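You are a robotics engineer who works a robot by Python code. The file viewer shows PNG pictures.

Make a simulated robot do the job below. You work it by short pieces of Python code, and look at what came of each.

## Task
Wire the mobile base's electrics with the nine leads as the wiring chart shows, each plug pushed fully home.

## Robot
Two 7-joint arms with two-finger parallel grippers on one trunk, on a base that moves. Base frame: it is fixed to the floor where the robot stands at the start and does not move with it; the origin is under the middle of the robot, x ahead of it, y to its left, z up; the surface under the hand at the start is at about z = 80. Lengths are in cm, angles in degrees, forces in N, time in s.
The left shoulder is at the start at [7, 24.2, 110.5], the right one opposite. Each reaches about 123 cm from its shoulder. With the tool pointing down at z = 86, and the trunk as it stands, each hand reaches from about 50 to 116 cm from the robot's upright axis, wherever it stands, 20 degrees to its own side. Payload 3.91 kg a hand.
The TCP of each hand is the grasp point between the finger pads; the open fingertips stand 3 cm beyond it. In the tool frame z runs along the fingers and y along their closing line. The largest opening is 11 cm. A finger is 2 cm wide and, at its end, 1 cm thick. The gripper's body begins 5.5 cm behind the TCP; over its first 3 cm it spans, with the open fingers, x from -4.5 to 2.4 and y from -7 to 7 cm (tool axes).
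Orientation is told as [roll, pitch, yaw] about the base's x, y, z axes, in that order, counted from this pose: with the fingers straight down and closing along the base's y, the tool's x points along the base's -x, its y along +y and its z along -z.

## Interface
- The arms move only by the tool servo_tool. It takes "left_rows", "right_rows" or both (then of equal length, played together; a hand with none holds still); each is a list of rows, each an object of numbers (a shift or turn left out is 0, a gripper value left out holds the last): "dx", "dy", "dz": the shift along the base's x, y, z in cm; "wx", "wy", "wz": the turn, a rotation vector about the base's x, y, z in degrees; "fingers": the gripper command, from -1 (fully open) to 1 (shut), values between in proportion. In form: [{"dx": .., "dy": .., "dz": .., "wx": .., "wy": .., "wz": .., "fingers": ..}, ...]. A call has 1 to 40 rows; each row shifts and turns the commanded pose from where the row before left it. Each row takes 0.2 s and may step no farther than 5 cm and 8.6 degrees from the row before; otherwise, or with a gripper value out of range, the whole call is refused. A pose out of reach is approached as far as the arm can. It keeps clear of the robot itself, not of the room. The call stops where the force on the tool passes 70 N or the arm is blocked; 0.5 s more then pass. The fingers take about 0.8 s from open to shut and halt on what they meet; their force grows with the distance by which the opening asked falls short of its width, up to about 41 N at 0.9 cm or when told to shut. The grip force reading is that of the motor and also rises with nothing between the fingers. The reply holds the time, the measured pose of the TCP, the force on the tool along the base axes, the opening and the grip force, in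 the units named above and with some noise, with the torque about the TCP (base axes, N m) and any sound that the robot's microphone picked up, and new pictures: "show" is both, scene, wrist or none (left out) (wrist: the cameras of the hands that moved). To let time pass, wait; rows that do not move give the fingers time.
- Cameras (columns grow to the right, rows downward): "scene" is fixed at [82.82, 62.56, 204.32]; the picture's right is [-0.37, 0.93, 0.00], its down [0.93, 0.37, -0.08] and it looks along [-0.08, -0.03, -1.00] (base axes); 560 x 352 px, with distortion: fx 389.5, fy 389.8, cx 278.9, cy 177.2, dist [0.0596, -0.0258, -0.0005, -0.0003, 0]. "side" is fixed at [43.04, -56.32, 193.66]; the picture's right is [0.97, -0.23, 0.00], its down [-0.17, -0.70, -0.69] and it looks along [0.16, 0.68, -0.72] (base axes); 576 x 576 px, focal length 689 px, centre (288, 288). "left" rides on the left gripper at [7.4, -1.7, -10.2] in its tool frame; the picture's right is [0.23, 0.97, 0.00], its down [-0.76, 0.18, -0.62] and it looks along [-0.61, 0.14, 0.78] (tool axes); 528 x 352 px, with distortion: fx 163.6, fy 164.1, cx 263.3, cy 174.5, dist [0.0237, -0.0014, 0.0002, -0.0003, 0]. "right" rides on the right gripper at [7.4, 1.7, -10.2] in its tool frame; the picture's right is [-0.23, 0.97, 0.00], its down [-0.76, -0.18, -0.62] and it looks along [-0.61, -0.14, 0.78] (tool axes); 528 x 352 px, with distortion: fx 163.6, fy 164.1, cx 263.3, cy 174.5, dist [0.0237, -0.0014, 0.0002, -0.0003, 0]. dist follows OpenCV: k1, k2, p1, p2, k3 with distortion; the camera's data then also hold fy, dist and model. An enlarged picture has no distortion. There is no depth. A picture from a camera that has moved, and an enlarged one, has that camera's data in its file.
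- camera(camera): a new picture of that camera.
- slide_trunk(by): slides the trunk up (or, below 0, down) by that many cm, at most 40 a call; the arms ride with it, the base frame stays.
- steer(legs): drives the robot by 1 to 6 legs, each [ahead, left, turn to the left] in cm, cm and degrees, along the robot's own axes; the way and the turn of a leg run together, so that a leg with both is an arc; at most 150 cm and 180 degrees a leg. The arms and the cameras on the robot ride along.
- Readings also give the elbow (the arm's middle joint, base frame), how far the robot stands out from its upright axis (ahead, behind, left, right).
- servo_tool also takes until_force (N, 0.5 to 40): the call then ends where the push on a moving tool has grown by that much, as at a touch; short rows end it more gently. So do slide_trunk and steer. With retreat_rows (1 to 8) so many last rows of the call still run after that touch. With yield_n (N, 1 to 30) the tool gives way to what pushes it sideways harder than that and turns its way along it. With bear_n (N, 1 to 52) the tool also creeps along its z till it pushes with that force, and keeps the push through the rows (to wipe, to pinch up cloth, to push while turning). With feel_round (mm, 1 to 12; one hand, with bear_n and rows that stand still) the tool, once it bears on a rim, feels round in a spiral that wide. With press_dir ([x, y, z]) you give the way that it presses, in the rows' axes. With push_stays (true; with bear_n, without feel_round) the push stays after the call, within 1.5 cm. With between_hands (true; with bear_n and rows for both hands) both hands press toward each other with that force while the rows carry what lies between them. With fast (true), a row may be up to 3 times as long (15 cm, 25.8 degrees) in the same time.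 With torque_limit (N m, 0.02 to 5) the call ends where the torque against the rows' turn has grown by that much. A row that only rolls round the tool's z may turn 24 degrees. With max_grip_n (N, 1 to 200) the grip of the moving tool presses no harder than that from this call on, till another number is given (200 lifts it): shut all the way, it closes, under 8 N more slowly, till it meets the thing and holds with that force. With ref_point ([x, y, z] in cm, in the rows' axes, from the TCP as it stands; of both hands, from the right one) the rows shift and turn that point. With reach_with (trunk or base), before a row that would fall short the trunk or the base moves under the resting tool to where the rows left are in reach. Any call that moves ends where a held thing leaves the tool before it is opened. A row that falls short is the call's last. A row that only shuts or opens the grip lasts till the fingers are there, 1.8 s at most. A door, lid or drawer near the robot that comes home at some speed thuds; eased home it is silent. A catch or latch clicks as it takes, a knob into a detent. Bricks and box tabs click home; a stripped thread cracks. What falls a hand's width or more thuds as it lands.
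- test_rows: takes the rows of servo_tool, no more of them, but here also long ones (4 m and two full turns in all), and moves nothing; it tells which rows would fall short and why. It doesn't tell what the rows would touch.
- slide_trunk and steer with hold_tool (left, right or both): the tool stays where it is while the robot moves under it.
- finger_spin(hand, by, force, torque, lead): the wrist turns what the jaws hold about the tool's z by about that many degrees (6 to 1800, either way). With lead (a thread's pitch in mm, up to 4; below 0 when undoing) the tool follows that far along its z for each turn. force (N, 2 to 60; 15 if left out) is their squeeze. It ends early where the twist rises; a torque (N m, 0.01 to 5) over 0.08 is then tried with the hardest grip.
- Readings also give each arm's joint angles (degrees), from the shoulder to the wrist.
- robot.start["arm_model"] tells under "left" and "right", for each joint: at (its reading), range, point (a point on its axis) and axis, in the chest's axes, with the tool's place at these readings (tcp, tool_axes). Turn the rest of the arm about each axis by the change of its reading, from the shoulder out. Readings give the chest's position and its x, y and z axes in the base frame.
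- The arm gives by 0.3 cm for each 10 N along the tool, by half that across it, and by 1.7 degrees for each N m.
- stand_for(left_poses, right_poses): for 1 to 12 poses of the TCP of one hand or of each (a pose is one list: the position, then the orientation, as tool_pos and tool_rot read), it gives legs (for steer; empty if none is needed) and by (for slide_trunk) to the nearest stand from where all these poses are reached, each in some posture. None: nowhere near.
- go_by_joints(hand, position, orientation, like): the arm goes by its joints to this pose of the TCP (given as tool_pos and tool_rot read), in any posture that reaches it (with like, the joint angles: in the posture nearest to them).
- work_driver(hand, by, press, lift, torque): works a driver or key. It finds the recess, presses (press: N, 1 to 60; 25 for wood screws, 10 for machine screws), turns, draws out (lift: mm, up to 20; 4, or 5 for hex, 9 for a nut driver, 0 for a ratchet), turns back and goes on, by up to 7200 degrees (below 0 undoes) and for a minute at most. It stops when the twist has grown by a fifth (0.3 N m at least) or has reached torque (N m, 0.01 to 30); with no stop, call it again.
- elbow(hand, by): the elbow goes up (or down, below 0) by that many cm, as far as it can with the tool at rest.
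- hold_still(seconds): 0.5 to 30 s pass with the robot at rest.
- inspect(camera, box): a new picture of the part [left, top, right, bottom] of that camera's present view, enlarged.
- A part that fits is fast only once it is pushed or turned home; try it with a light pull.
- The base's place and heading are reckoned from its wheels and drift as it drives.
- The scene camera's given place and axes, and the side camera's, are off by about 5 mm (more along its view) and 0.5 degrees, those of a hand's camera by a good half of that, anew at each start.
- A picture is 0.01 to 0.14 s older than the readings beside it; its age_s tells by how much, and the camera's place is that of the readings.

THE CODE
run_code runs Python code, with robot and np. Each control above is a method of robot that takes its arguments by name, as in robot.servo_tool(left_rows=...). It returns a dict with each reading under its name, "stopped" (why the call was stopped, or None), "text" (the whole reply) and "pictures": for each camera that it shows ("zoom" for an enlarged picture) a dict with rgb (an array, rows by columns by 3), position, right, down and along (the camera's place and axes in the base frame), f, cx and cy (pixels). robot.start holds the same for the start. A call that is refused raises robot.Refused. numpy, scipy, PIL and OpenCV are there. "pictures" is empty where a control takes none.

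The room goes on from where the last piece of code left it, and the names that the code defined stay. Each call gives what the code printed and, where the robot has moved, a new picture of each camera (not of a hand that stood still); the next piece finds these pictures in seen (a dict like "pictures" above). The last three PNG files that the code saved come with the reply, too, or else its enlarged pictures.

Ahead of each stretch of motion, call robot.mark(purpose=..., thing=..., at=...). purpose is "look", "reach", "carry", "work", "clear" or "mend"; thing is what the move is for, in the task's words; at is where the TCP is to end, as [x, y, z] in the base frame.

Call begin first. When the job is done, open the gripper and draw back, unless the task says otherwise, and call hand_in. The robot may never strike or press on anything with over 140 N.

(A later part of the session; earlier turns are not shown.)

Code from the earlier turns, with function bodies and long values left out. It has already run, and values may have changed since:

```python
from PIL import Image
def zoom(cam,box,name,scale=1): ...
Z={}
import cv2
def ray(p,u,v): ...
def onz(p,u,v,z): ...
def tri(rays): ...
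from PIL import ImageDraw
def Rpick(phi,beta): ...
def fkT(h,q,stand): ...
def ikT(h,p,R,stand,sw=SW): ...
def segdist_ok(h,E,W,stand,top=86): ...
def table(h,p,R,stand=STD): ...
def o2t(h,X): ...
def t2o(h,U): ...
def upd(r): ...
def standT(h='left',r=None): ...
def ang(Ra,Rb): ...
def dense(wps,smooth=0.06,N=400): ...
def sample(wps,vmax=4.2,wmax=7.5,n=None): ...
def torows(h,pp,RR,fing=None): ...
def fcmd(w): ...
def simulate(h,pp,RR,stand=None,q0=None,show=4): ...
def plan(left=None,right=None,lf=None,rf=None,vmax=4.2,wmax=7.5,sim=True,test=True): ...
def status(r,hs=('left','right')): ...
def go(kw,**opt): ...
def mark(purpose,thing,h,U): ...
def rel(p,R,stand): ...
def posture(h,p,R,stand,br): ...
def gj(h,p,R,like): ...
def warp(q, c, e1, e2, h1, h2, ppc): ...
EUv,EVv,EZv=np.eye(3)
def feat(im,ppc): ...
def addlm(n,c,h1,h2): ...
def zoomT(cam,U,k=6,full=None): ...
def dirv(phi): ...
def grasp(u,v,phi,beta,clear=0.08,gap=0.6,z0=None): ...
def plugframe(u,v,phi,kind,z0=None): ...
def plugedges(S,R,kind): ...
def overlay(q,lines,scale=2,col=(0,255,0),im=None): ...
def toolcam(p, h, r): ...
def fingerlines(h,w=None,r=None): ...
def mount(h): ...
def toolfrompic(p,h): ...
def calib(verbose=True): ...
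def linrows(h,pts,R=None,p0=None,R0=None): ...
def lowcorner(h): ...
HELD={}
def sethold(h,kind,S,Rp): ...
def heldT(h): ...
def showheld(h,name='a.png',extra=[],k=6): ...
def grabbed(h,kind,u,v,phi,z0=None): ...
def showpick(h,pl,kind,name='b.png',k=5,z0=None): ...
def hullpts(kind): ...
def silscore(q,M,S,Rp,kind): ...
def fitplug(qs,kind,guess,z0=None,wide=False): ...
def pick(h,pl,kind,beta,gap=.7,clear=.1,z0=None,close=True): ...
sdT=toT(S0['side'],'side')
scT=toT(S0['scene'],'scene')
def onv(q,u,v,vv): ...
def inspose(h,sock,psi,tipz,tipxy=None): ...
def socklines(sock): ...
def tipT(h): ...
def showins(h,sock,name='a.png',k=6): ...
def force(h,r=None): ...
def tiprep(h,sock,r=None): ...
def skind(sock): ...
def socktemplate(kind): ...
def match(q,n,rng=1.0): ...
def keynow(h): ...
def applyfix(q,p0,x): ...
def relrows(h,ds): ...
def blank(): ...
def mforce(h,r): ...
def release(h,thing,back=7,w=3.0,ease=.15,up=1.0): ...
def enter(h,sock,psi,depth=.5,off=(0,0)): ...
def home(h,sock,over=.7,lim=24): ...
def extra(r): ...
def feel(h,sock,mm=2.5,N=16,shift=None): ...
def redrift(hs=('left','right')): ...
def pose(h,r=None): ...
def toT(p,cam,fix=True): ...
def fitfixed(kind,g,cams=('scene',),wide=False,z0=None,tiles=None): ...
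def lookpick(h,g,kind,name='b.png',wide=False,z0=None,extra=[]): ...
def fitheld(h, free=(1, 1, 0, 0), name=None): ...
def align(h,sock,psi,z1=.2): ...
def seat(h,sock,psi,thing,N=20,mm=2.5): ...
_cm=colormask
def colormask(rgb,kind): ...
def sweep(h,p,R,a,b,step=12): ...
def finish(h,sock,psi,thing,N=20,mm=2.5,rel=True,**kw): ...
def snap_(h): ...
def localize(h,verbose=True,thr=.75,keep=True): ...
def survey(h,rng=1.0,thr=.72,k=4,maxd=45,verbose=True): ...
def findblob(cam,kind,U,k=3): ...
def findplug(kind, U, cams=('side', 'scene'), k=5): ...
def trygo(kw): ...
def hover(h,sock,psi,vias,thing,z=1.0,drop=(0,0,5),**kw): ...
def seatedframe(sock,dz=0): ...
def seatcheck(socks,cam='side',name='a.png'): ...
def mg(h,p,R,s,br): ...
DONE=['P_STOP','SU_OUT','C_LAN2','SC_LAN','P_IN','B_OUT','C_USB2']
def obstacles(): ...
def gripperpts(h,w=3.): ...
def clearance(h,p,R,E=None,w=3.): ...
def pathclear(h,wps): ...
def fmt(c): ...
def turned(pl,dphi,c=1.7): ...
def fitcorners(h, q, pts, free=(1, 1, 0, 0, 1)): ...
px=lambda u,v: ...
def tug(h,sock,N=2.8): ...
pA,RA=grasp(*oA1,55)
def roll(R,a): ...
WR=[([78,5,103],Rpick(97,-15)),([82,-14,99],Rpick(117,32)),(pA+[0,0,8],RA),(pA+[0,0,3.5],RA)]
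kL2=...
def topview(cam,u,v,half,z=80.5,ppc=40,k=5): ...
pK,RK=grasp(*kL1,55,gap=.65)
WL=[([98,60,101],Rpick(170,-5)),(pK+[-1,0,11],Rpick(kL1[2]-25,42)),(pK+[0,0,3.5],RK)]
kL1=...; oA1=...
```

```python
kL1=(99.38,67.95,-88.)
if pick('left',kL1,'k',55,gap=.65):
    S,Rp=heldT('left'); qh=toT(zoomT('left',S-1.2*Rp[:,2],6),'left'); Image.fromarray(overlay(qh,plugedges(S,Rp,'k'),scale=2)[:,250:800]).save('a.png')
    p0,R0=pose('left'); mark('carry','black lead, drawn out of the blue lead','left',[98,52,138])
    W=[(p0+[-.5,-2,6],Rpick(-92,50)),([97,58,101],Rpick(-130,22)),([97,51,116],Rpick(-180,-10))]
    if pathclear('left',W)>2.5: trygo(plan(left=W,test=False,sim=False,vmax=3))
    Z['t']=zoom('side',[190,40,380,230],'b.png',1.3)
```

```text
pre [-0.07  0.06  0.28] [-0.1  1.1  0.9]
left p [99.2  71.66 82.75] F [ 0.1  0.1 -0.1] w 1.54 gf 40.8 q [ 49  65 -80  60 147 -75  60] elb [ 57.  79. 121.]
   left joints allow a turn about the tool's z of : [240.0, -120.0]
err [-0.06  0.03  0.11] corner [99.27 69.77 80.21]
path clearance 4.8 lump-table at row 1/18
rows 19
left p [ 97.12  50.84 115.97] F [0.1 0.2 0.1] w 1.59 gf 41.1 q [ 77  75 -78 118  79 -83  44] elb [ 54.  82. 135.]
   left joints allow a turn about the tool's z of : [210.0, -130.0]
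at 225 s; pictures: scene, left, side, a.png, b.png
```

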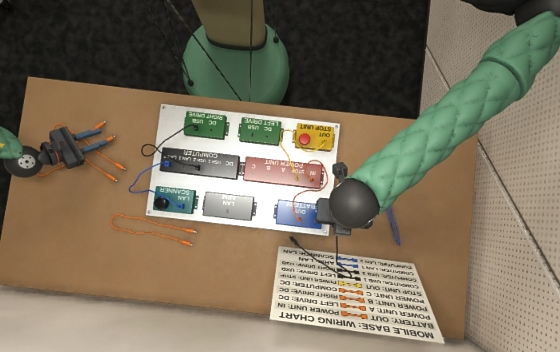

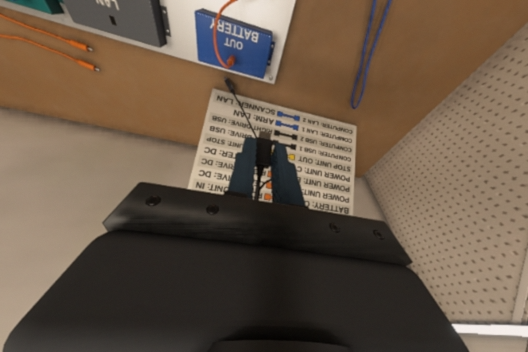

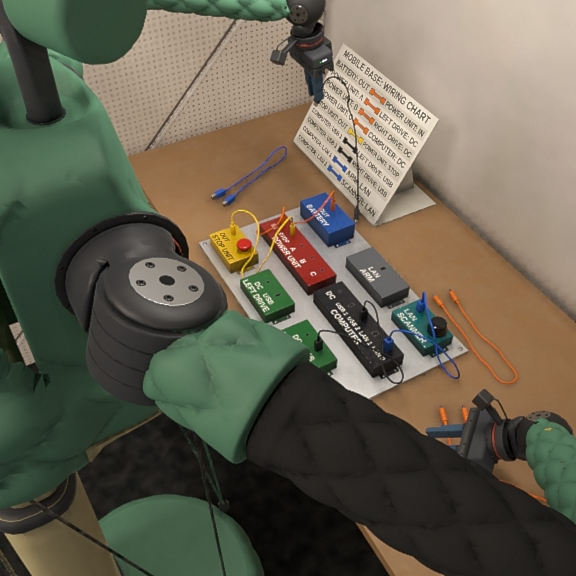

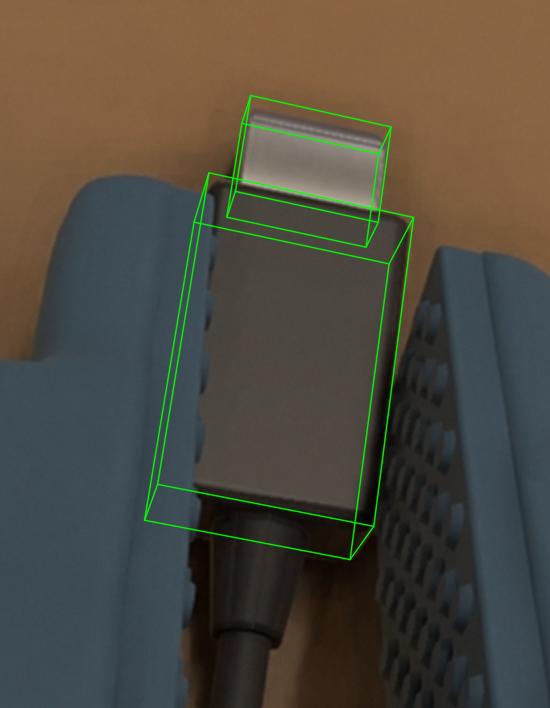

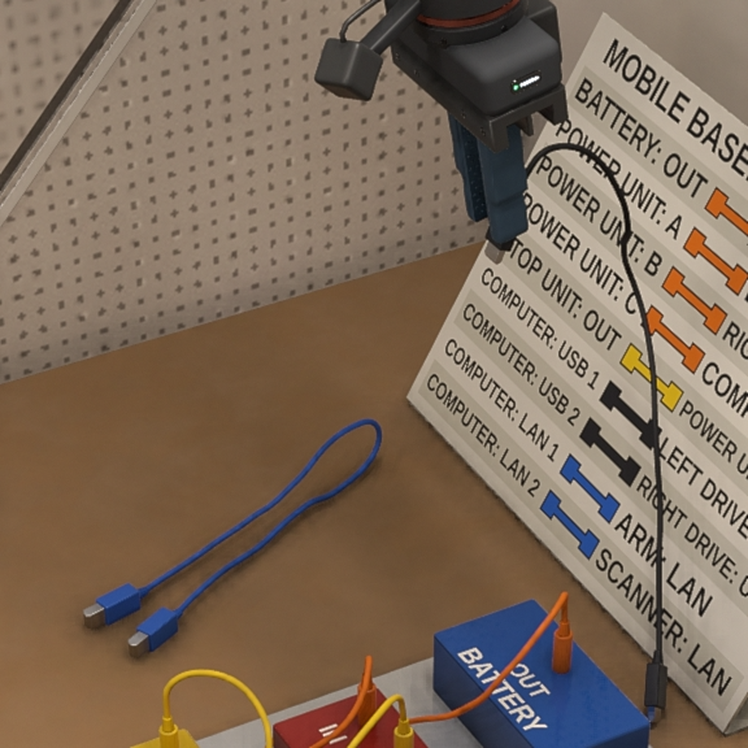

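```python
HELD['left']['S']=HELD['left']['S']-.07*HELD['left']['R'][:,2]
qa=toT(zoomT('scene',np.array([106,44,83.]),4),'scene'); qb=toT(zoomT('side',np.array([106,44,83.]),5),'side'); qc=toT(zoomT('left',np.array([106,44,83.]),4),'left')
Image.fromarray(np.hstack([qa['rgb'][:350,105:455],qb['rgb'][113:463,113:463],qc['rgb'][:350,90:440]])).save('a.png')
print(robot.camera(camera='scene')['text'])
```

```text
taken
at 226 s; pictures: a.png
```

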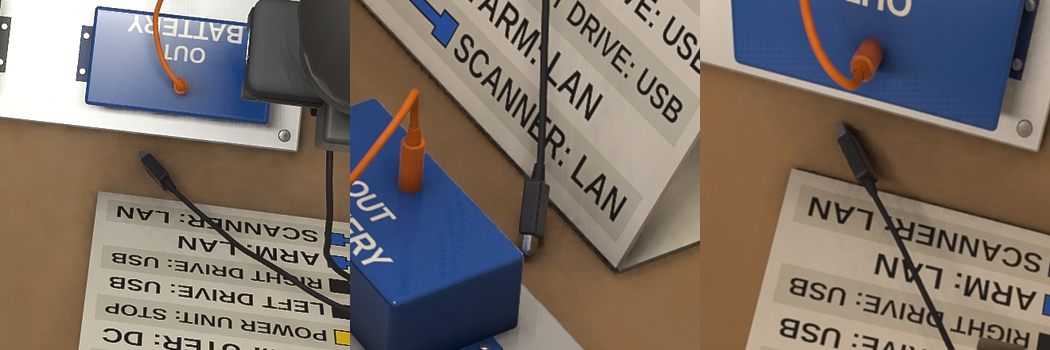

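```python
p,R=inspose('left','C_USB1',90,1.); print(fmt(clearance('left',p-[0,0,1.9],R)))
V=[([98,41,120],Rpick(180,-22)),([102,32,123],Rpick(165,-32)),([114,30,121],Rpick(135,-35)),([114,30,115],Rpick(125,-35)),([99,23,102],Rpick(100,-35))]
print(pathclear('left',V+[(p,R)]))
hover('left','C_USB1',90,V,'black lead to COMPUTER: USB 1',drop=(1,1,5),vmax=2.4)
```

```text
finger-C 3.1, finger-ARM 5.1, finger-C_USB2 5.6, cam-P 5.9
path clearance 5.0 finger-C at row 23/23
4.96823503613102
  left 0 [ 77  74 -79 116  79 -83  43] elb [ 54  82 135] m27 
  left 4 [ 83  70 -83 122  73 -80  53] elb [ 58  81 136] m21 
  left 8 [ 87  64 -86 125  66 -76  57] elb [ 63  78 137] m19 
  left 12 [ 87  59 -86 116  71 -64  35] elb [ 67  75 137] m28 
  left 16 [ 85  54 -86 102  87 -55   0] elb [ 70  73 135] m41 
  left 20 [ 77  54 -85 100  93 -53 -20] elb [ 70  72 131] m43 
  left 24 [ 72  55 -85 106  92 -52 -27] elb [ 69  73 128] m37 
  left 28 [ 67  55 -85 113  89 -50 -30] elb [ 67  73 125] m31 
  left 32 [ 62  56 -87 119  84 -49 -32] elb [ 66  74 123] m25 
  left 36 [ 57  54 -89 118  78 -46 -31] elb [ 65  72 119] m26 
  left 37 [ 56  53 -89 117  77 -45 -31] elb [ 65  72 119] m26 
rows 37
left p [86.69 17.8  90.11] F [0.8 0.3 0.7] w 1.59 gf 40.9 q [ 56  54 -89 119  76 -46 -30] elb [ 65.  73. 119.]
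   left joints allow a turn about the tool's z of : [140.0, -210.0]
loc left [ 0.02 -0.03 -0.07 -0.1   0.15 -0.14] ARM_LAN.t:1.4 C_DC.t:0.4 C_USB1.t:0.3 C_USB2.t:0.5 RD_DC.t:0.8 RD_USB.t:0.5 SC_LAN.t:0.4 ARM_LAN:0.4 C_DC:0.7 C_USB1:1.4 RD_DC:0.1
tip-sock [-0.07 -0.15  1.27] seat gap 2.17 F [0.8 0.3 0.7] w 1.59
at 234 s; pictures: scene, left, side, c.png
```

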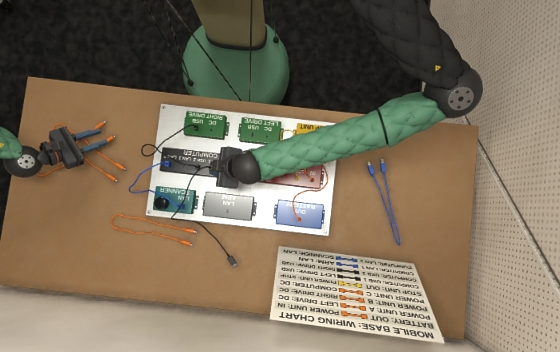

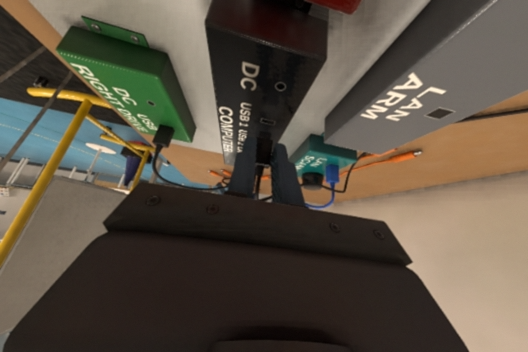

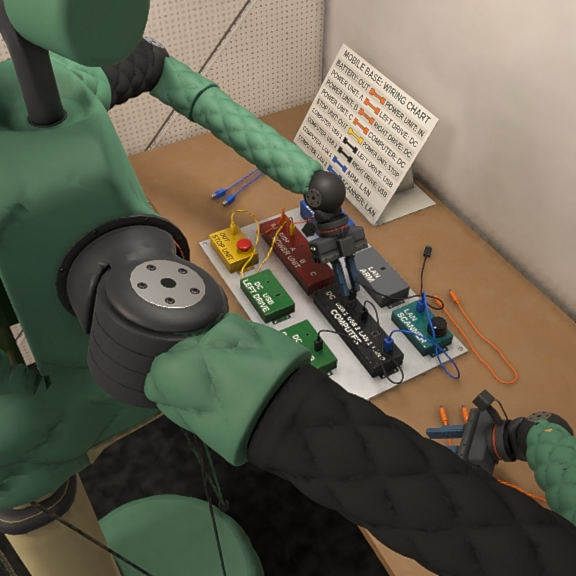

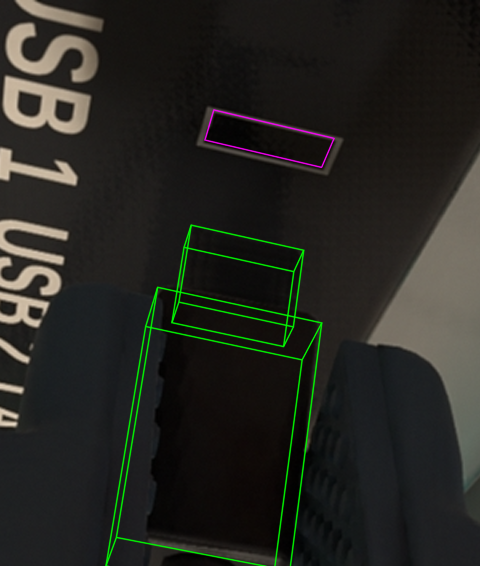

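```python
ok=finish('left','C_USB1',90,'black plug into COMPUTER: USB 1',mm=3,back=6,up=4); print(ok)
if ok:
    DONE.append('C_USB1'); k2=findplug('k',onz(scT,232,260,80.5),cams=('scene','side'))
    for be in (55,50,46):
        p,R=grasp(*k2,be,gap=.65); q,E,m=posture('left',p,R,standT(),0); print(be,q.round(),E.round(),m.round(),fmt(clearance('left',p,R,E)))
```

```text
tip-sock [-0.01  0.05  0.09] seat gap 0.99 F [-1.  -0.9  0. ] w 1.59
tip-sock [ 0.    0.01 -0.81] seat gap 0.09 F [-2.5  1.4  1.3] w 1.57
   the left tool went since the first touch : [0.05, 0.17, -0.71]
   heard : snap
  STOP: stopped in row 3 (left hand): it sank and bears again, or is held from two sides; the commanded pose is now th
tug: stopped in row 3 (left hand): th F0 [-2.5  1.4  1.3] F [-1.6 -0.3  0.7] rose 0.00 None
tip-sock [-0.    0.01 -0.81] seat gap 0.09 F [-1.6 -0.3  0.7] w 1.57
left p [87.06 21.86 96.65] F [-0.1 -0.2  1.1] w 2.98 gf 0.0 q [ 58  60 -85 123  86 -47 -36] elb [ 62.  76. 122.]
   left joints allow a turn about the tool's z of : [130.0, -210.0]
True
found (114.98, 25.19, 45.7)
55 [  75.   22. -119.   85.   29.  -89.  -47.] [ 85.  49. 123.] 26.0 body-ARM 1.4, lump-ARM 1.8, ball-SC_LAN 2.2, ring-ARM 2.8
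50 [  74.   24. -116.   86.   32.  -86.  -50.] [ 84.  50. 123.] 29.0 body-ARM 2.2, lump-ARM 2.9, lump-table 3.8, ring-ARM 3.9
46 [  75.   25. -116.   86.   35.  -83.  -51.] [ 84.  51. 123.] 31.0 body-ARM 2.6, lump-ARM 3.5, body-plate 4.5, lump-table 4.5
at 242 s; pictures: scene, left, side, a.png, b.png
```

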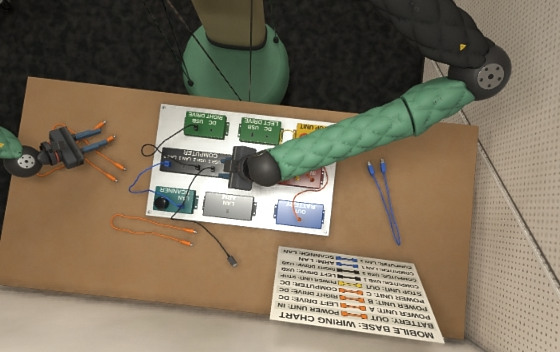

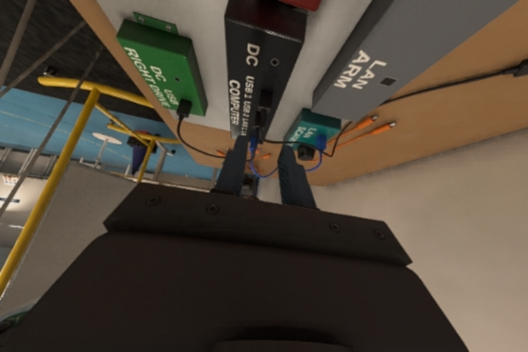

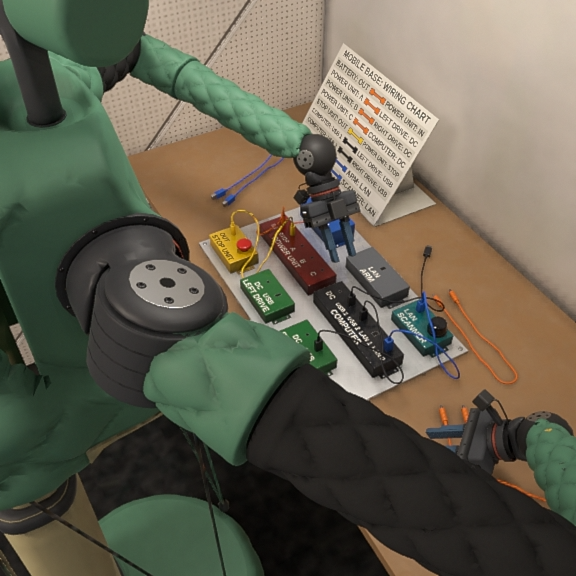

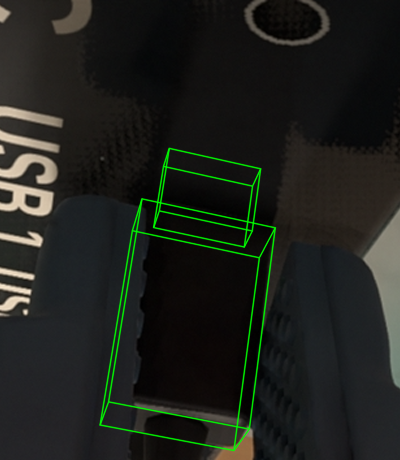

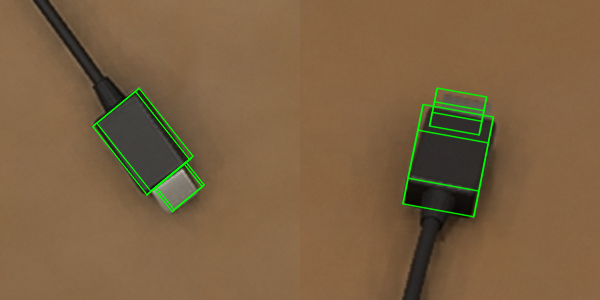

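```python
k2=(114.95,25.15,43.); pK,RK=grasp(*k2,52,gap=.65)
W=[([99,24,102],Rpick(70,0)),(pK+[-1,0,11],Rpick(47,44)),(pK+[0,0,3.5],RK)]
mark('reach','black lead, second plug','left',pK)
def colormask(rgb,kind):
    if kind.lower()!='k': return _cm(rgb,kind.lower())
    a=cv2.GaussianBlur(rgb.astype(np.float32),(0,0),.7)+2; r,g,b=a[...,0],a[...,1],a[...,2]; sg=lambda x:1/(1+np.exp(-np.clip(x,-30,30)))
    m=sg((1.42-r/b)*20)*sg((1.15-b/r)*20)*sg((92-g)*.25); fing=sg((b/r-1.17)*25)*sg((1.45-b/g)*15)*sg((120-g)*.2)
    return m*(1-fing)*2-(1-fing)
if pathclear('left',W)>2.5 and trygo(plan(left=W,test=False,sim=False)): k2b=lookpick('left',k2,'k','a.png')
```

```text
path clearance 4.1 body-ARM at row 17/17
rows 17
left p [112.18  22.58  85.92] F [-0.2 -0.1 -0.1] w 2.98 gf 0.1 q [  77   26 -116   92   30  -89  -50] elb [ 85.  52. 125.]
   left joints allow a turn about the tool's z of : [140.0, -290.0]
plug (115.21, 25.15, 40.1) was (114.95, 25.15, 43.0)
at 246 s; pictures: scene, left, side, a.png
```

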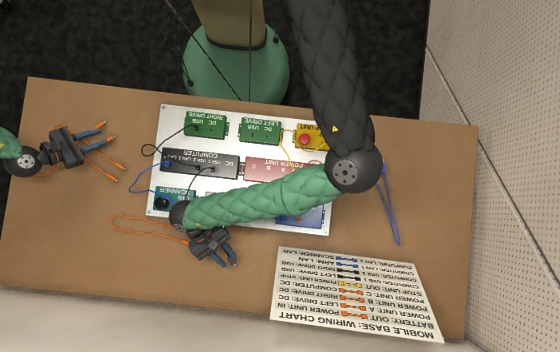

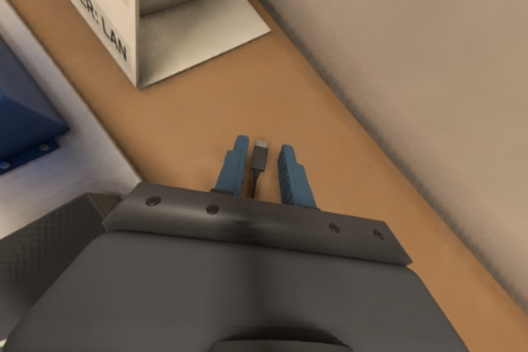

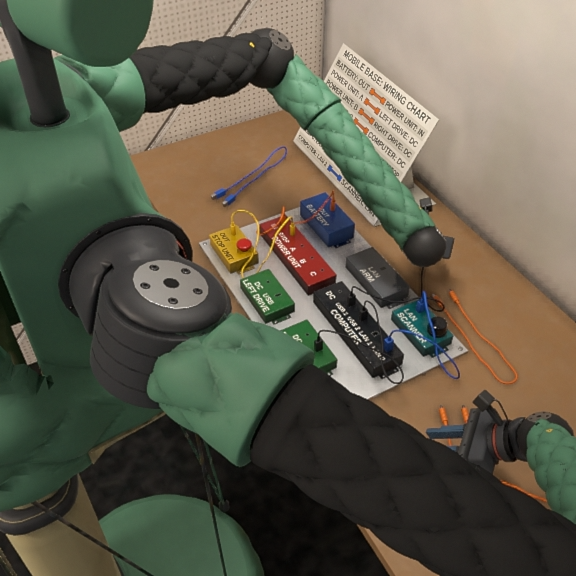

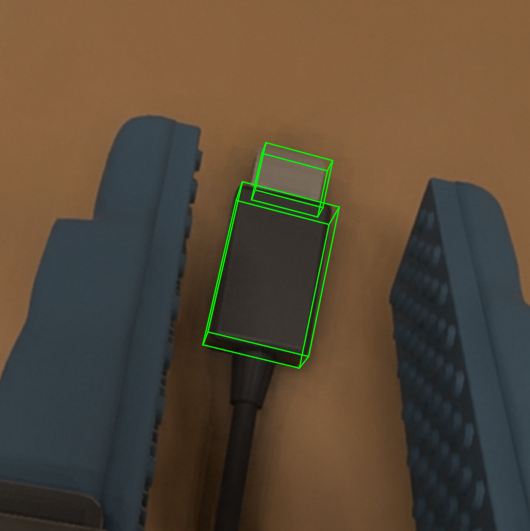

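```python
def pick(h,pl,kind,beta,gap=.7,clear=.1,z0=None,dphi=0):
    p,R=grasp(*turned(pl,dphi),beta,clear=clear,gap=gap,z0=z0); p0,R0=pose(h)
    pp,RR=sample([(p0,R0),(p+[0,0,min(1.6,.6*(p0[2]-p[2]))],R),(p+[0,0,.3],R)],vmax=1.5,wmax=7)
    r=robot.servo_tool(**{h+'_rows':torows(h,pp,RR)}); upd(r)
    e=pose(h)[0]-p; F=force(h)
    S,Rp=plugframe(*pl,kind,z0); q=toT(zoomT(h,S-Rp[:,2],5),h); n=fitplug(q,kind,pl,z0=z0); dd=np.array([n[0]-pl[0],n[1]-pl[1],0]); print('pre',e.round(2),F.round(1),'plug moved',dd[:2].round(2),round(n[2]-pl[2],1))
    if r['stopped'] or np.linalg.norm(F)>3.5 or np.linalg.norm(dd)>.9 or abs(n[2]-pl[2])>12:
        status(r,[h]); Image.fromarray(overlay(q,plugedges(*plugframe(*n,kind,z0),kind))).save('a.png'); return False
    if np.linalg.norm(dd)>.25: pl=n; p,R=grasp(*turned(pl,dphi),beta,clear=clear,gap=gap,z0=z0); e=pose(h)[0]-p
    rows=linrows(h,[p+e*.4,p,p],R); rows[2]['fingers']=1
    r=robot.servo_tool(**{h+'_rows':rows}); status(r,[h]); print('err',(pose(h)[0]-p).round(2),'corner',lowcorner(h).round(2))
    grabbed(h,kind,*turned(pl,dphi),z0=z0); return True
def heldpic(h,name='a.png'):
    S,Rp=heldT(h); q=toT(zoomT(h,S-1.0*Rp[:,2],6),h); Image.fromarray(overlay(q,plugedges(S,Rp,HELD[h]['kind']),scale=1.6)[:,200:640]).save(name); return q
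k2=(115.1,25.2,42.3)
if pick('left',k2,'k',52,gap=.65):
    qh=heldpic('left'); p0,R0=pose('left'); p,R=inspose('left','LD_USB',90,1.); print(fmt(clearance('left',p-[0,0,1.9],R)))
    V=[(p0+[-.5,0,8],Rpick(42,44)),([97,22,107],Rpick(38,0)),([76,21,104],Rpick(35,-35)),([69,23,96],Rpick(55,-38))]
    print(pathclear('left',V+[(p,R)])); kw=plan(left=V+[(p+[-1,0,3],R),(p,R)],test=False)
```

```text
pre [-0.05  0.06  0.39] [-0.5 -0.2 -0.2] plug moved [-0.02 -0.09] -2.6
left p [112.48  22.75  82.8 ] F [ 0.  -0.2  0.5] w 1.55 gf 40.6 q [  75   25 -117   89   27  -86  -50] elb [ 85.  51. 123.]
   left joints allow a turn about the tool's z of : [140.0, -290.0]
err [ 0.07 -0.01  0.06] corner [113.78  23.93  80.17]
cam-button 2.7, finger-LD 3.0, cam-SU_OUT 4.6, cam-SU 4.7
path clearance 3.1 body-ARM at row 1/24
3.129327378451938
  left 0 [  74   25 -117   87   28  -85  -51] elb [ 84  51 122] m29 
  left 4 [  81   33 -108   99   44  -85  -61] elb [ 83  58 129] m30 
  left 8 [ 83  43 -95 112  74 -85 -72] elb [ 77  66 132] m30 
  left 12 [ 78  51 -92 120  98 -80 -76] elb [ 72  71 130] m23 
  left 16 [ 69  59 -96 132 101 -65 -75] elb [ 65  76 127] m12 
  left 20 [  66   68 -104  134   90  -44  -56] elb [ 57  80 128] m10 
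  left 24 [  58   71 -100  130   79  -35  -39] elb [ 54  81 126] m14 
  left 25 [  57   70 -100  129   79  -34  -40] elb [ 54  81 126] m15 
rows 25
at 248 s; pictures: scene, left, side, a.png
```

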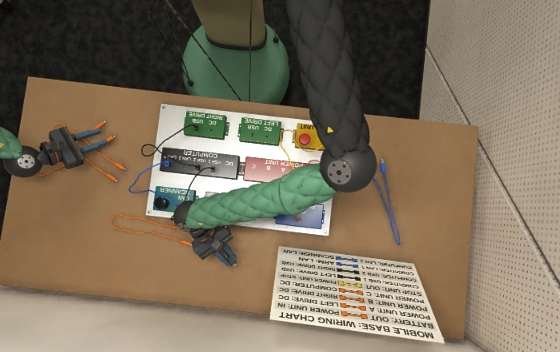

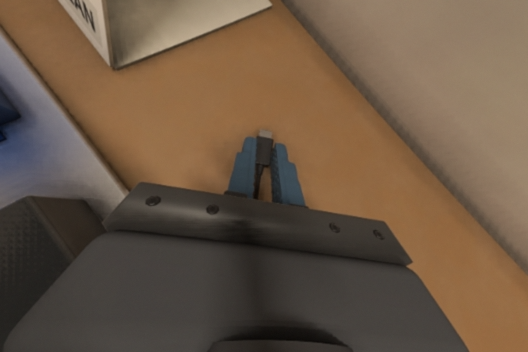

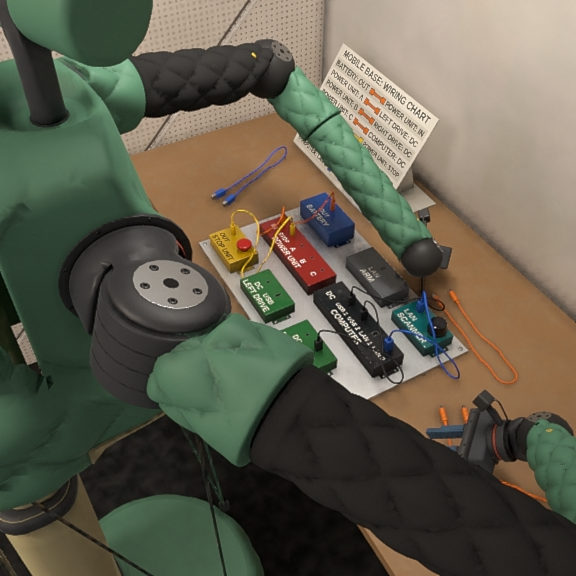

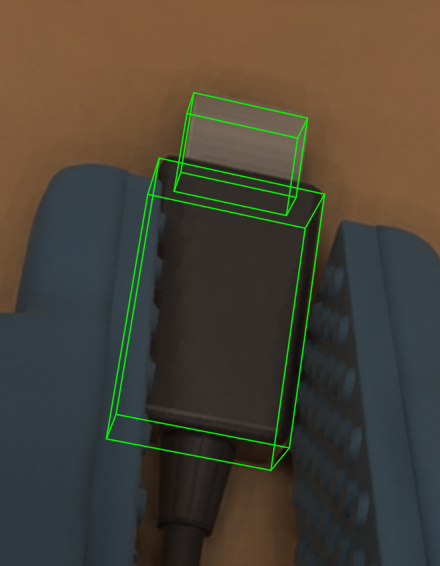

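```python
hover('left','LD_USB',90,V,'black lead to LEFT DRIVE: USB',drop=(-1,0,3),sim=False)
Z['t']=zoom('side',[225,205,425,405],'b.png',1.3)
```

```text
rows 25
left p [74.57 28.47 89.26] F [ 0.6  0.7 -0.3] w 1.55 gf 40.7 q [ 56  71 -99 130  77 -34 -39] elb [ 54.  81. 126.]
   left joints allow a turn about the tool's z of : [130.0, -210.0]
loc left [-0.05  0.01 -0.02 -0.01  0.09 -0.13] ARM_LAN.t:0.7 C_DC.t:0.1 C_USB1.t:0.3 LD_DC.t:0.4 LD_USB.t:0.9 P_C.t:0.6 ARM_LAN:0.3 C_DC:0.9 LD_DC:1.2 LD_USB:0.2 P_C:0.5
tip-sock [ 0.02 -0.05  1.02] seat gap 1.92 F [ 0.6  0.7 -0.3] w 1.55
at 254 s; pictures: scene, left, side, c.png, b.png
```

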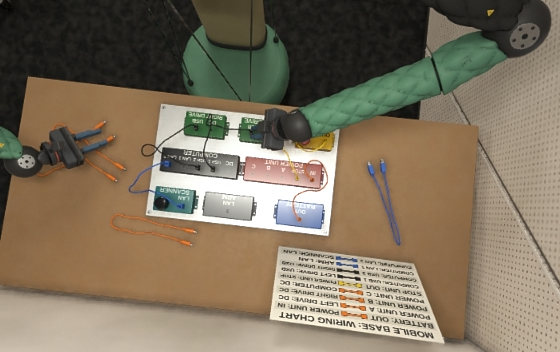

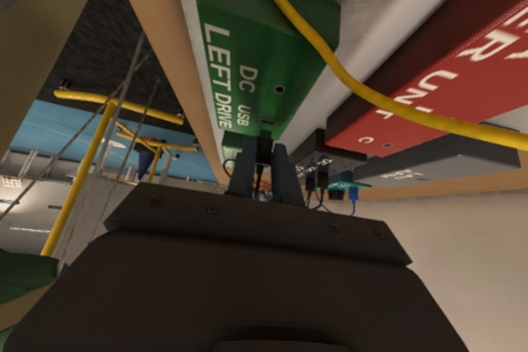

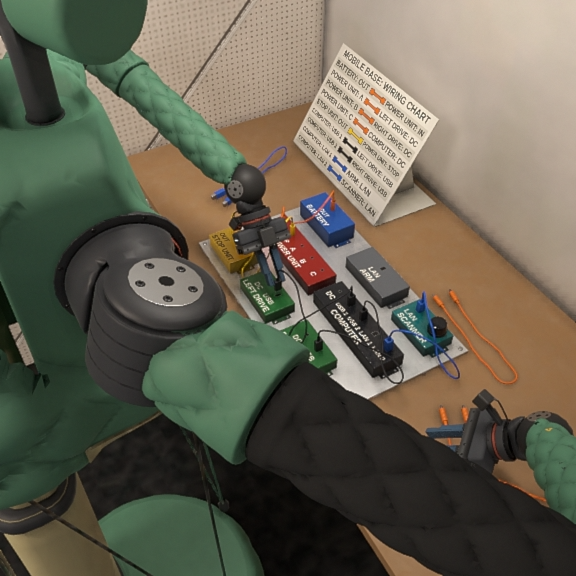

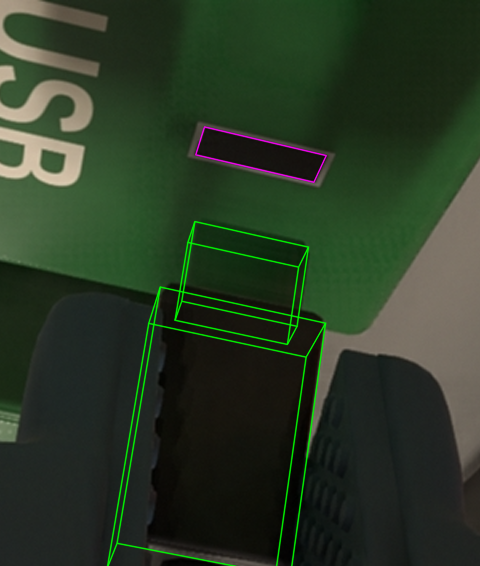

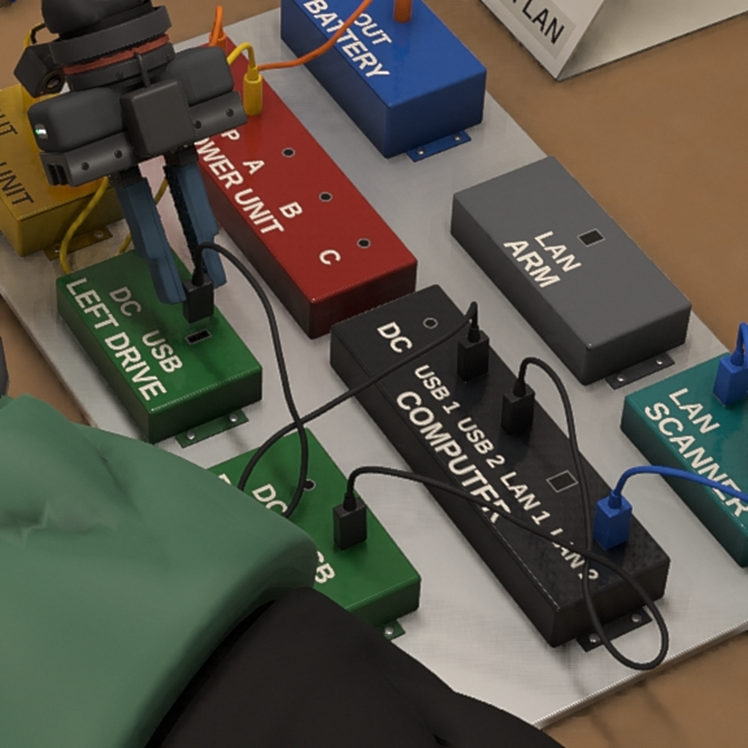

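```python
ok=finish('left','LD_USB',90,'black plug into LEFT DRIVE: USB',mm=3,back=6,up=5); print(ok)
if ok: DONE.append('LD_USB')
Image.fromarray(np.hstack([topview('scene',78,14,13,z=84,ppc=24,k=3.5),topview('scene',80,67,7,z=80.6,ppc=24*13/7,k=5)[:624,:624]])).save('b.png')
```

```text
tip-sock [-0.01 -0.05  0.3 ] seat gap 1.20 F [ 0.1  0.1 -0.2] w 1.55
tip-sock [-0.02 -0.05 -0.8 ] seat gap 0.10 F [-0.3  0.8  1.2] w 1.55
   the left tool went since the first touch : [-0.02, 0.19, -0.75]
   heard : snap
  STOP: stopped in row 3 (left hand): it sank and bears again, or is held from two sides; the commanded pose is now th
tug: stopped in row 6 (left hand): th F0 [-0.3  0.8  1.2] F [-0.5 -1.2  0.2] rose 0.01 None
tip-sock [-0.02 -0.05 -0.79] seat gap 0.11 F [-0.5 -1.2  0.2] w 1.55
left p [74.47 32.55 96.89] F [ 0.  -0.2  0.9] w 3.06 gf 0.1 q [ 58  79 -94 134  92 -38 -50] elb [ 48.  83. 131.]
   left joints allow a turn about the tool's z of : [120.0, -220.0]
True
at 263 s; pictures: scene, left, side, a.png, b.png
```

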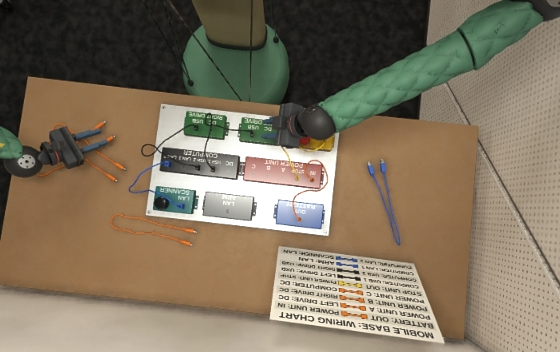

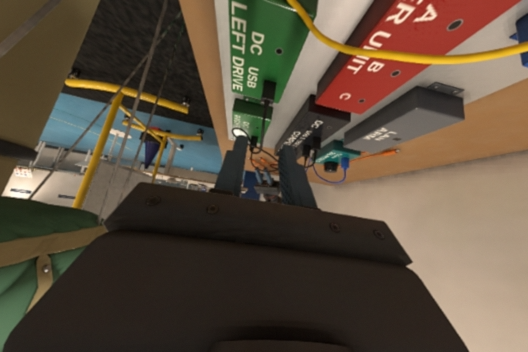

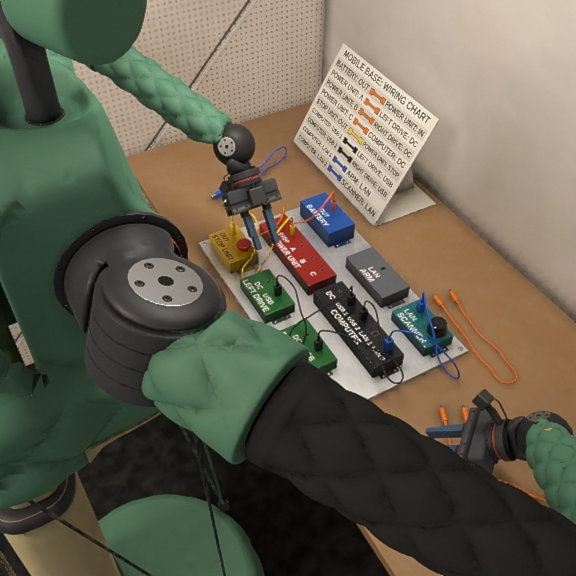

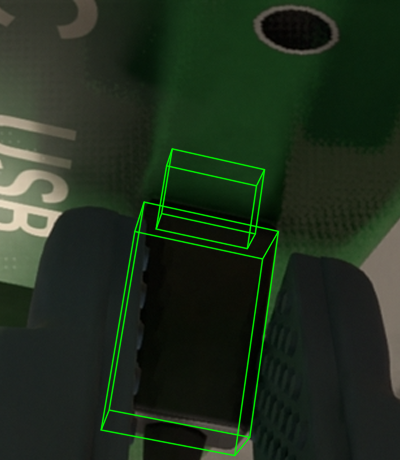

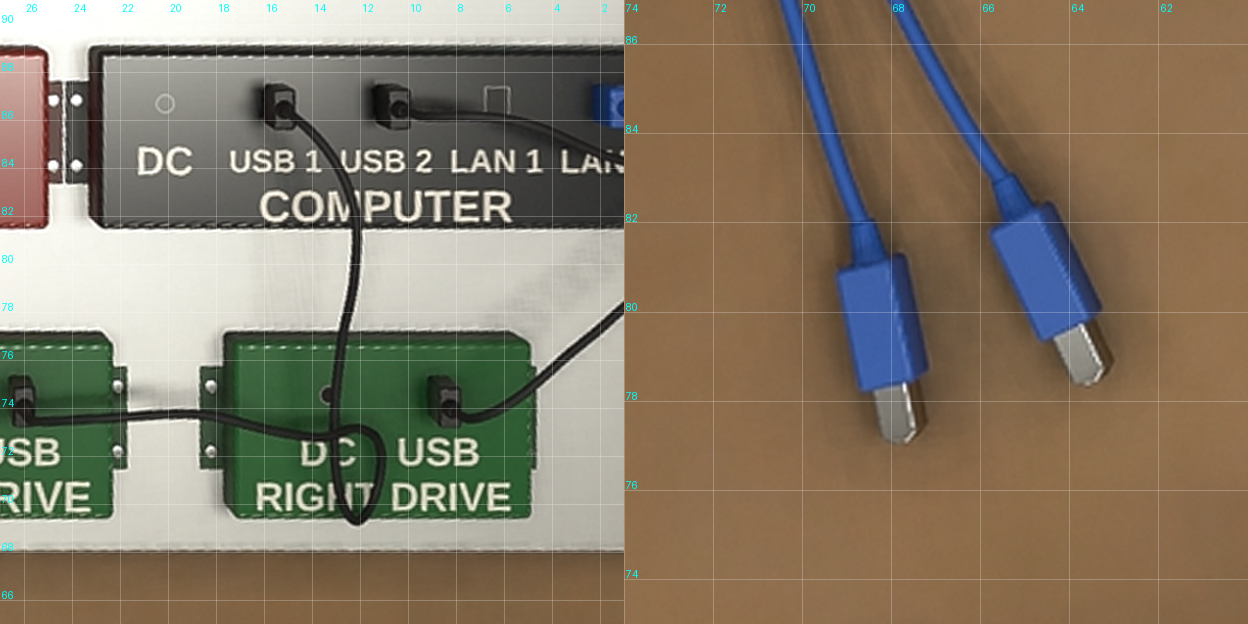

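```python
tl=[]; bL1=fitfixed('B',(78.35,67.9,-168),cams=('scene',),tiles=tl); print(bL1); Image.fromarray(tl[0]).save('b.png')
pB,RB=grasp(*bL1,55,gap=.6); print(fmt(clearance('left',pB,RB)))
W=[([78,46,103],Rpick(115,-18)),([81,62,100],Rpick(160,22)),(pB+[0,0,9],RB),(pB+[0,0,3.5],RB)]
mark('reach','blue lead on the left, first plug','left',pB)
if pathclear('left',W)>2.5 and trygo(plan(left=W,test=False)): bL1=lookpick('left',bL1,'B','a.png')
```

```text
(78.5, 67.93, -169.1)
lump-table 2.9, body-table 3.8, ring-table 5.6, ball-table 8.5
path clearance 6.4 lump-table at row 23/23
  left 0 [ 59  78 -94 132  93 -38 -50] elb [ 48  83 130] m11 
  left 4 [  77   86 -104  135   81  -49  -26] elb [ 43  85 136] m8 
  left 8 [ 103   87 -126  130   77  -66   -7] elb [ 42  85 137] m13 
  left 12 [  85   83 -107  121   80  -84    9] elb [ 46  84 136] m23 
  left 16 [  77   78 -102  106   92  -98   19] elb [ 50  83 134] m16 
  left 20 [  84   69 -122   87  114 -103   23] elb [ 58  80 134] m12 
  left 23 [  82   64 -128   81  117  -96   19] elb [ 62  78 132] m18 
rows 23
left p [82.1  68.72 86.14] F [ 0.1 -0.7 -0.6] w 3.06 gf 0.0 q [  59   68  -94   82  105 -106   24] elb [ 56.  80. 126.]
   left joints allow a turn about the tool's z of : [190.0, -150.0]
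plug (78.46, 68.08, -168.8) was (78.5, 67.93, -169.1)
at 269 s; pictures: scene, left, side, b.png, a.png
```

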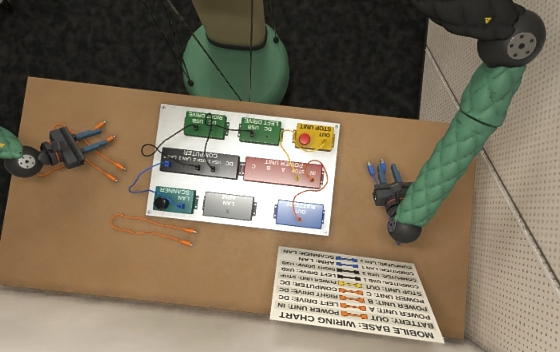

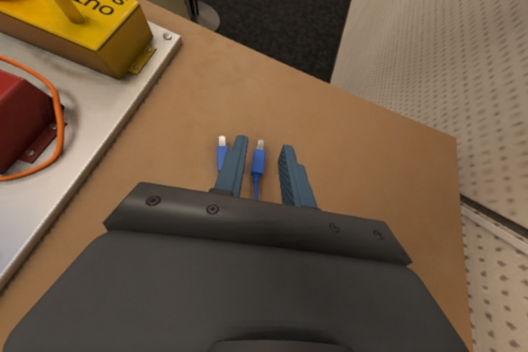

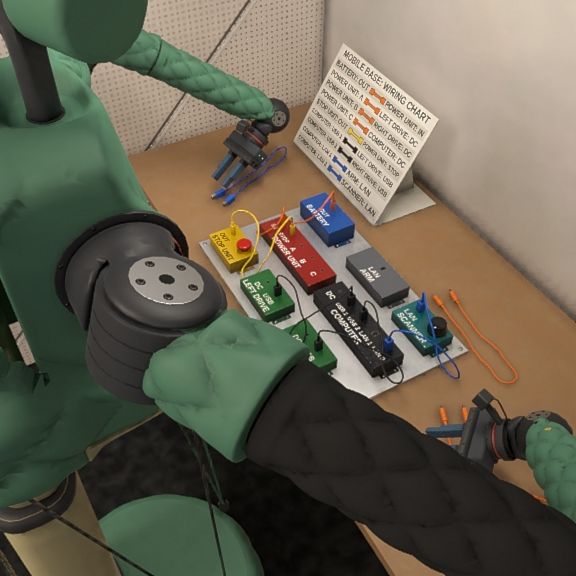

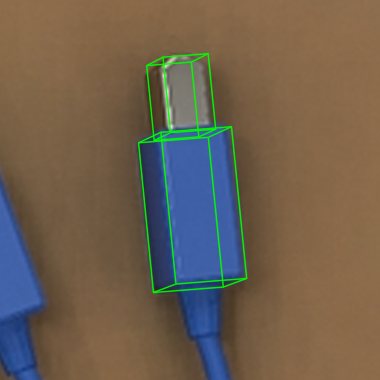

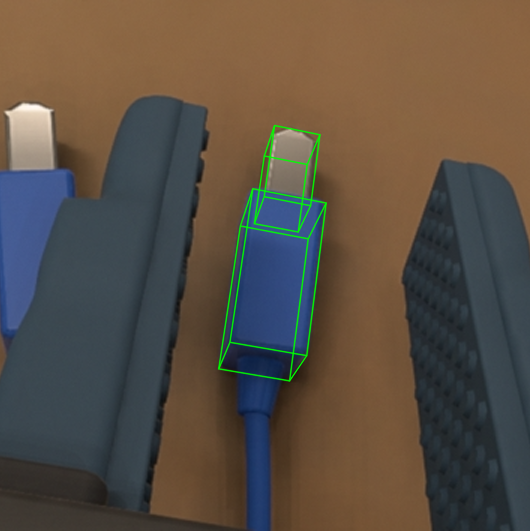

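```python
if pick('left',bL1,'B',56,gap=.6):
    fitheld('left',free=(1,1,0,0)); qh=heldpic('left'); p0,R0=pose('left'); p,R=inspose('left','C_LAN1',0,1.); print(fmt(clearance('left',p-[0,0,2.3],R)))
    W=[(p0+[0,0,8],Rpick(191,50)),([84,67,108],Rpick(175,15)),([84,68,124],Rpick(150,-22)),([90,64,137],Rpick(130,-34))]
    mark('carry','blue lead, lifted over the panel','left',W[-1][0])
    if pathclear('left',W)>2.5: trygo(plan(left=W,test=False,vmax=2.8))
```

```text
pre [ 0.13 -0.1   0.28] [-0.   0.3  0.5] plug moved [ 0.09 -0.04] -0.2
left p [82.   68.87 82.57] F [-0.2 -0.3 -0.2] w 1.17 gf 41.3 q [  58   66  -96   78  106 -104   22] elb [ 58.  79. 124.]
   left joints allow a turn about the tool's z of : [190.0, -150.0]
err [-0.03  0.08 -0.03] corner [80.11 68.47 80.07]
held fit [-0.017  0.009  0.     0.   ]
finger-C_USB2 1.2, finger-C_LAN2 1.2, finger-C 3.1, cam-SC_LAN 3.5
path clearance 4.5 lump-table at row 1/19
  left 0 [  60   64 -100   76  107 -104   21] elb [ 59  78 125] m11 
  left 4 [  77   71 -112   88  108 -100   24] elb [ 56  81 132] m14 
  left 8 [  90   81 -111  104   97  -95   25] elb [ 48  84 137] m20 
  left 12 [ 92  91 -99 117  88 -86  13] elb [ 38  85 138] m27 
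  left 16 [100 101 -96 120  94 -74  -9] elb [ 30  85 137] m23 
  left 20 [108  97 -93 116 107 -75 -24] elb [ 34  85 137] m28 
  left 23 [ 90  93 -74 112 113 -75 -30] elb [ 37  85 139] m31 
rows 23
left p [ 90.02  64.   137.06] F [-0.3 -0.  -0.7] w 1.16 gf 41.3 q [ 89  94 -72 114 113 -75 -30] elb [ 36.  85. 140.]
   left joints allow a turn about the tool's z of : [140.0, -200.0]
at 276 s; pictures: scene, left, side, a.png
```

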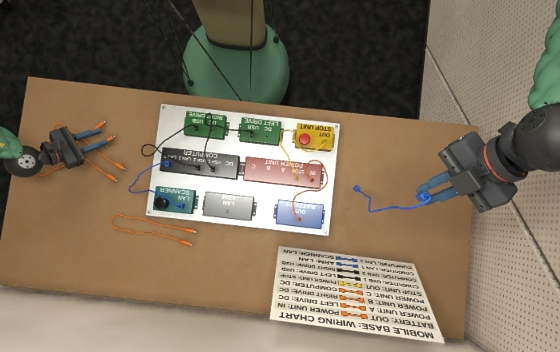

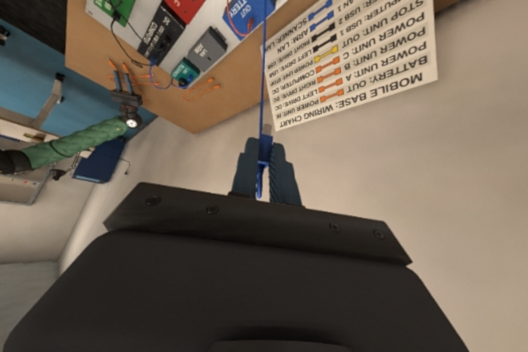

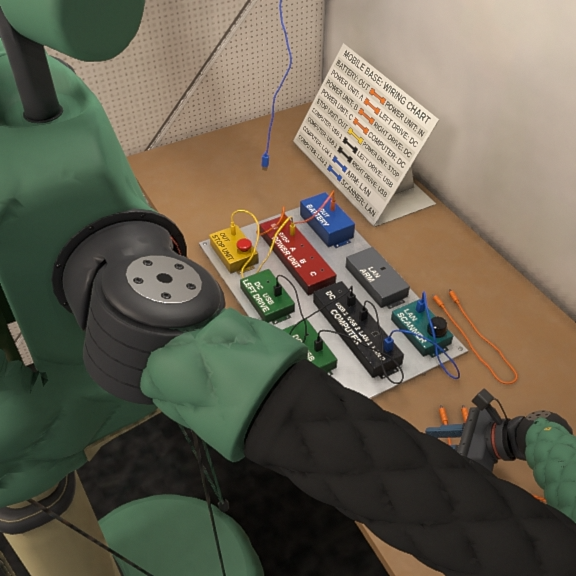

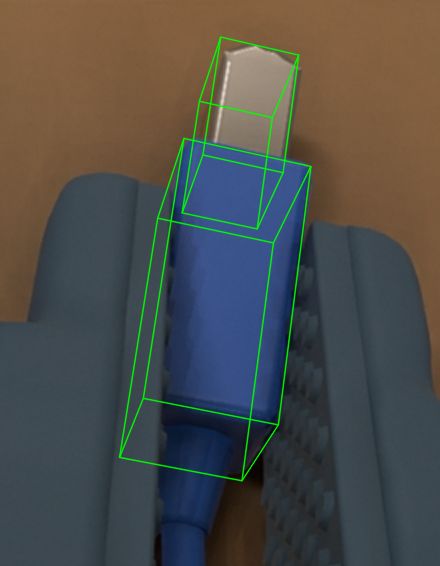

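```python
print(tri([ray(scT,357.5,189),ray(sdT,265,160)]))
for i in range(2):
    rs=[]
    for c in('scene','side'):
        q,uv=findblob(c,'b',np.array([90,59,95.]),5); rs.append(ray(q,*uv))
    print(tri(rs))
p,R=inspose('left','C_LAN1',0,1.)
print(fmt(clearance('left',p-[0,0,2.3],R,w=1.2))); blank()
```

```text
(array([88.41761216, 58.41567085, 94.43044104]), [0.038448156219614435, 0.038448156219593764])
(array([96.456187  , 58.27319647, 80.27074201]), [6.167930839387528, 6.167930839387572])
(array([96.65269381, 58.50796158, 80.00669784]), [6.1224808657512995, 6.1224808657513385])
finger-C_USB2 2.0, finger-C_LAN2 2.0, finger-C 3.1, cam-SC_LAN 3.5
at 281 s; pictures: z.png
```

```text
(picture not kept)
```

```python
p,R=inspose('left','C_LAN1',180,1.); print(fmt(clearance('left',p-[0,0,2.3],R,w=2.4)))
V=[([98,52,141],Rpick(130,-34)),([113,32,139],Rpick(135,-34)),([115,29,127],Rpick(140,-34)),([111,26,118],Rpick(148,-34)),([95,13,105],Rpick(170,-34))]
print(pathclear('left',V+[(p+[-.5,0,8],R),(p,R)]))
kw=plan(left=V+[(p+[-.5,0,8],R),(p,R)],vmax=2.7,test=False); blank()
```

```text
finger-C_LAN2 1.5, finger-C_USB2 1.5, finger-C 3.1, cam-RD_USB 4.5
path clearance 2.7 finger-C_LAN2 at row 29/29
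2.742779638765319
  left 0 [ 91  93 -75 112 113 -75 -30] elb [ 37  85 139] m31 
  left 2 [ 42  91 -24 113 112 -75 -27] elb [ 39  85 140] m31 JUMP 45
  left 4 [ 50  81 -26 112 106 -83 -19] elb [ 46  84 134] m31 
  left 8 [ 59  66 -30 110  95 -90 -10] elb [ 58  80 129] m24 
  left 12 [ 66  55 -37 107  88 -91  -4] elb [ 67  74 128] m24 
  left 16 [ 71  46 -44 101  80 -89   2] elb [ 74  68 128] m25 
  left 20 [ 63  43 -44 102  71 -85   5] elb [ 74  66 122] m30 
  left 24 [ 53  42 -44 108  60 -82  15] elb [ 71  66 116] m33 
  left 28 [ 47  41 -47 116  46 -84  31] elb [ 69  64 111] m27 
  left 32 [ 43  38 -54 123  34 -89  49] elb [ 68  62 108] m20 
  left 36 [ 41  33 -62 128  22 -97  64] elb [ 68  58 104] m16 
  left 40 [  42   30  -76  129   15 -101   80] elb [ 69  55 103] m14 
  left 44 [ 40  31 -80 123  12 -94  82] elb [ 68  56 102] m20 
rows 44
at 281 s; pictures: z.png
```

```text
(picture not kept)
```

```python
hover('left','C_LAN1',180,V,'blue lead to COMPUTER: LAN 1',drop=(-.5,0,8),vmax=3.05,sim=False)
Z['t']=zoom('side',[310,235,470,395],'b.png',1.3)
```

```text
rows 39
left p [84.76  6.35 90.27] F [-0.4 -0.5  0.4] w 1.16 gf 41.1 q [ 57  32 -98 125  18 -91  98] elb [ 76.  56. 112.]
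   left joints allow a turn about the tool's z of : [320.0, -150.0]
loc left [-0.07 -0.15 -0.1   0.01 -0.1  -0.24] ARM_LAN.t:0.9 C_DC.t:0.1 C_LAN1.t:0.1 C_USB1.t:0.1 C_USB2.t:0.1 P_C.t:1.4 ARM_LAN:0.1 C_DC:1.4 P_A:0.4 P_B:0.5 P_C:0.2
tip-sock [-0.17 -0.12  1.  ] seat gap 2.35 F [-0.4 -0.5  0.4] w 1.16
at 290 s; pictures: scene, left, side, c.png, b.png
```

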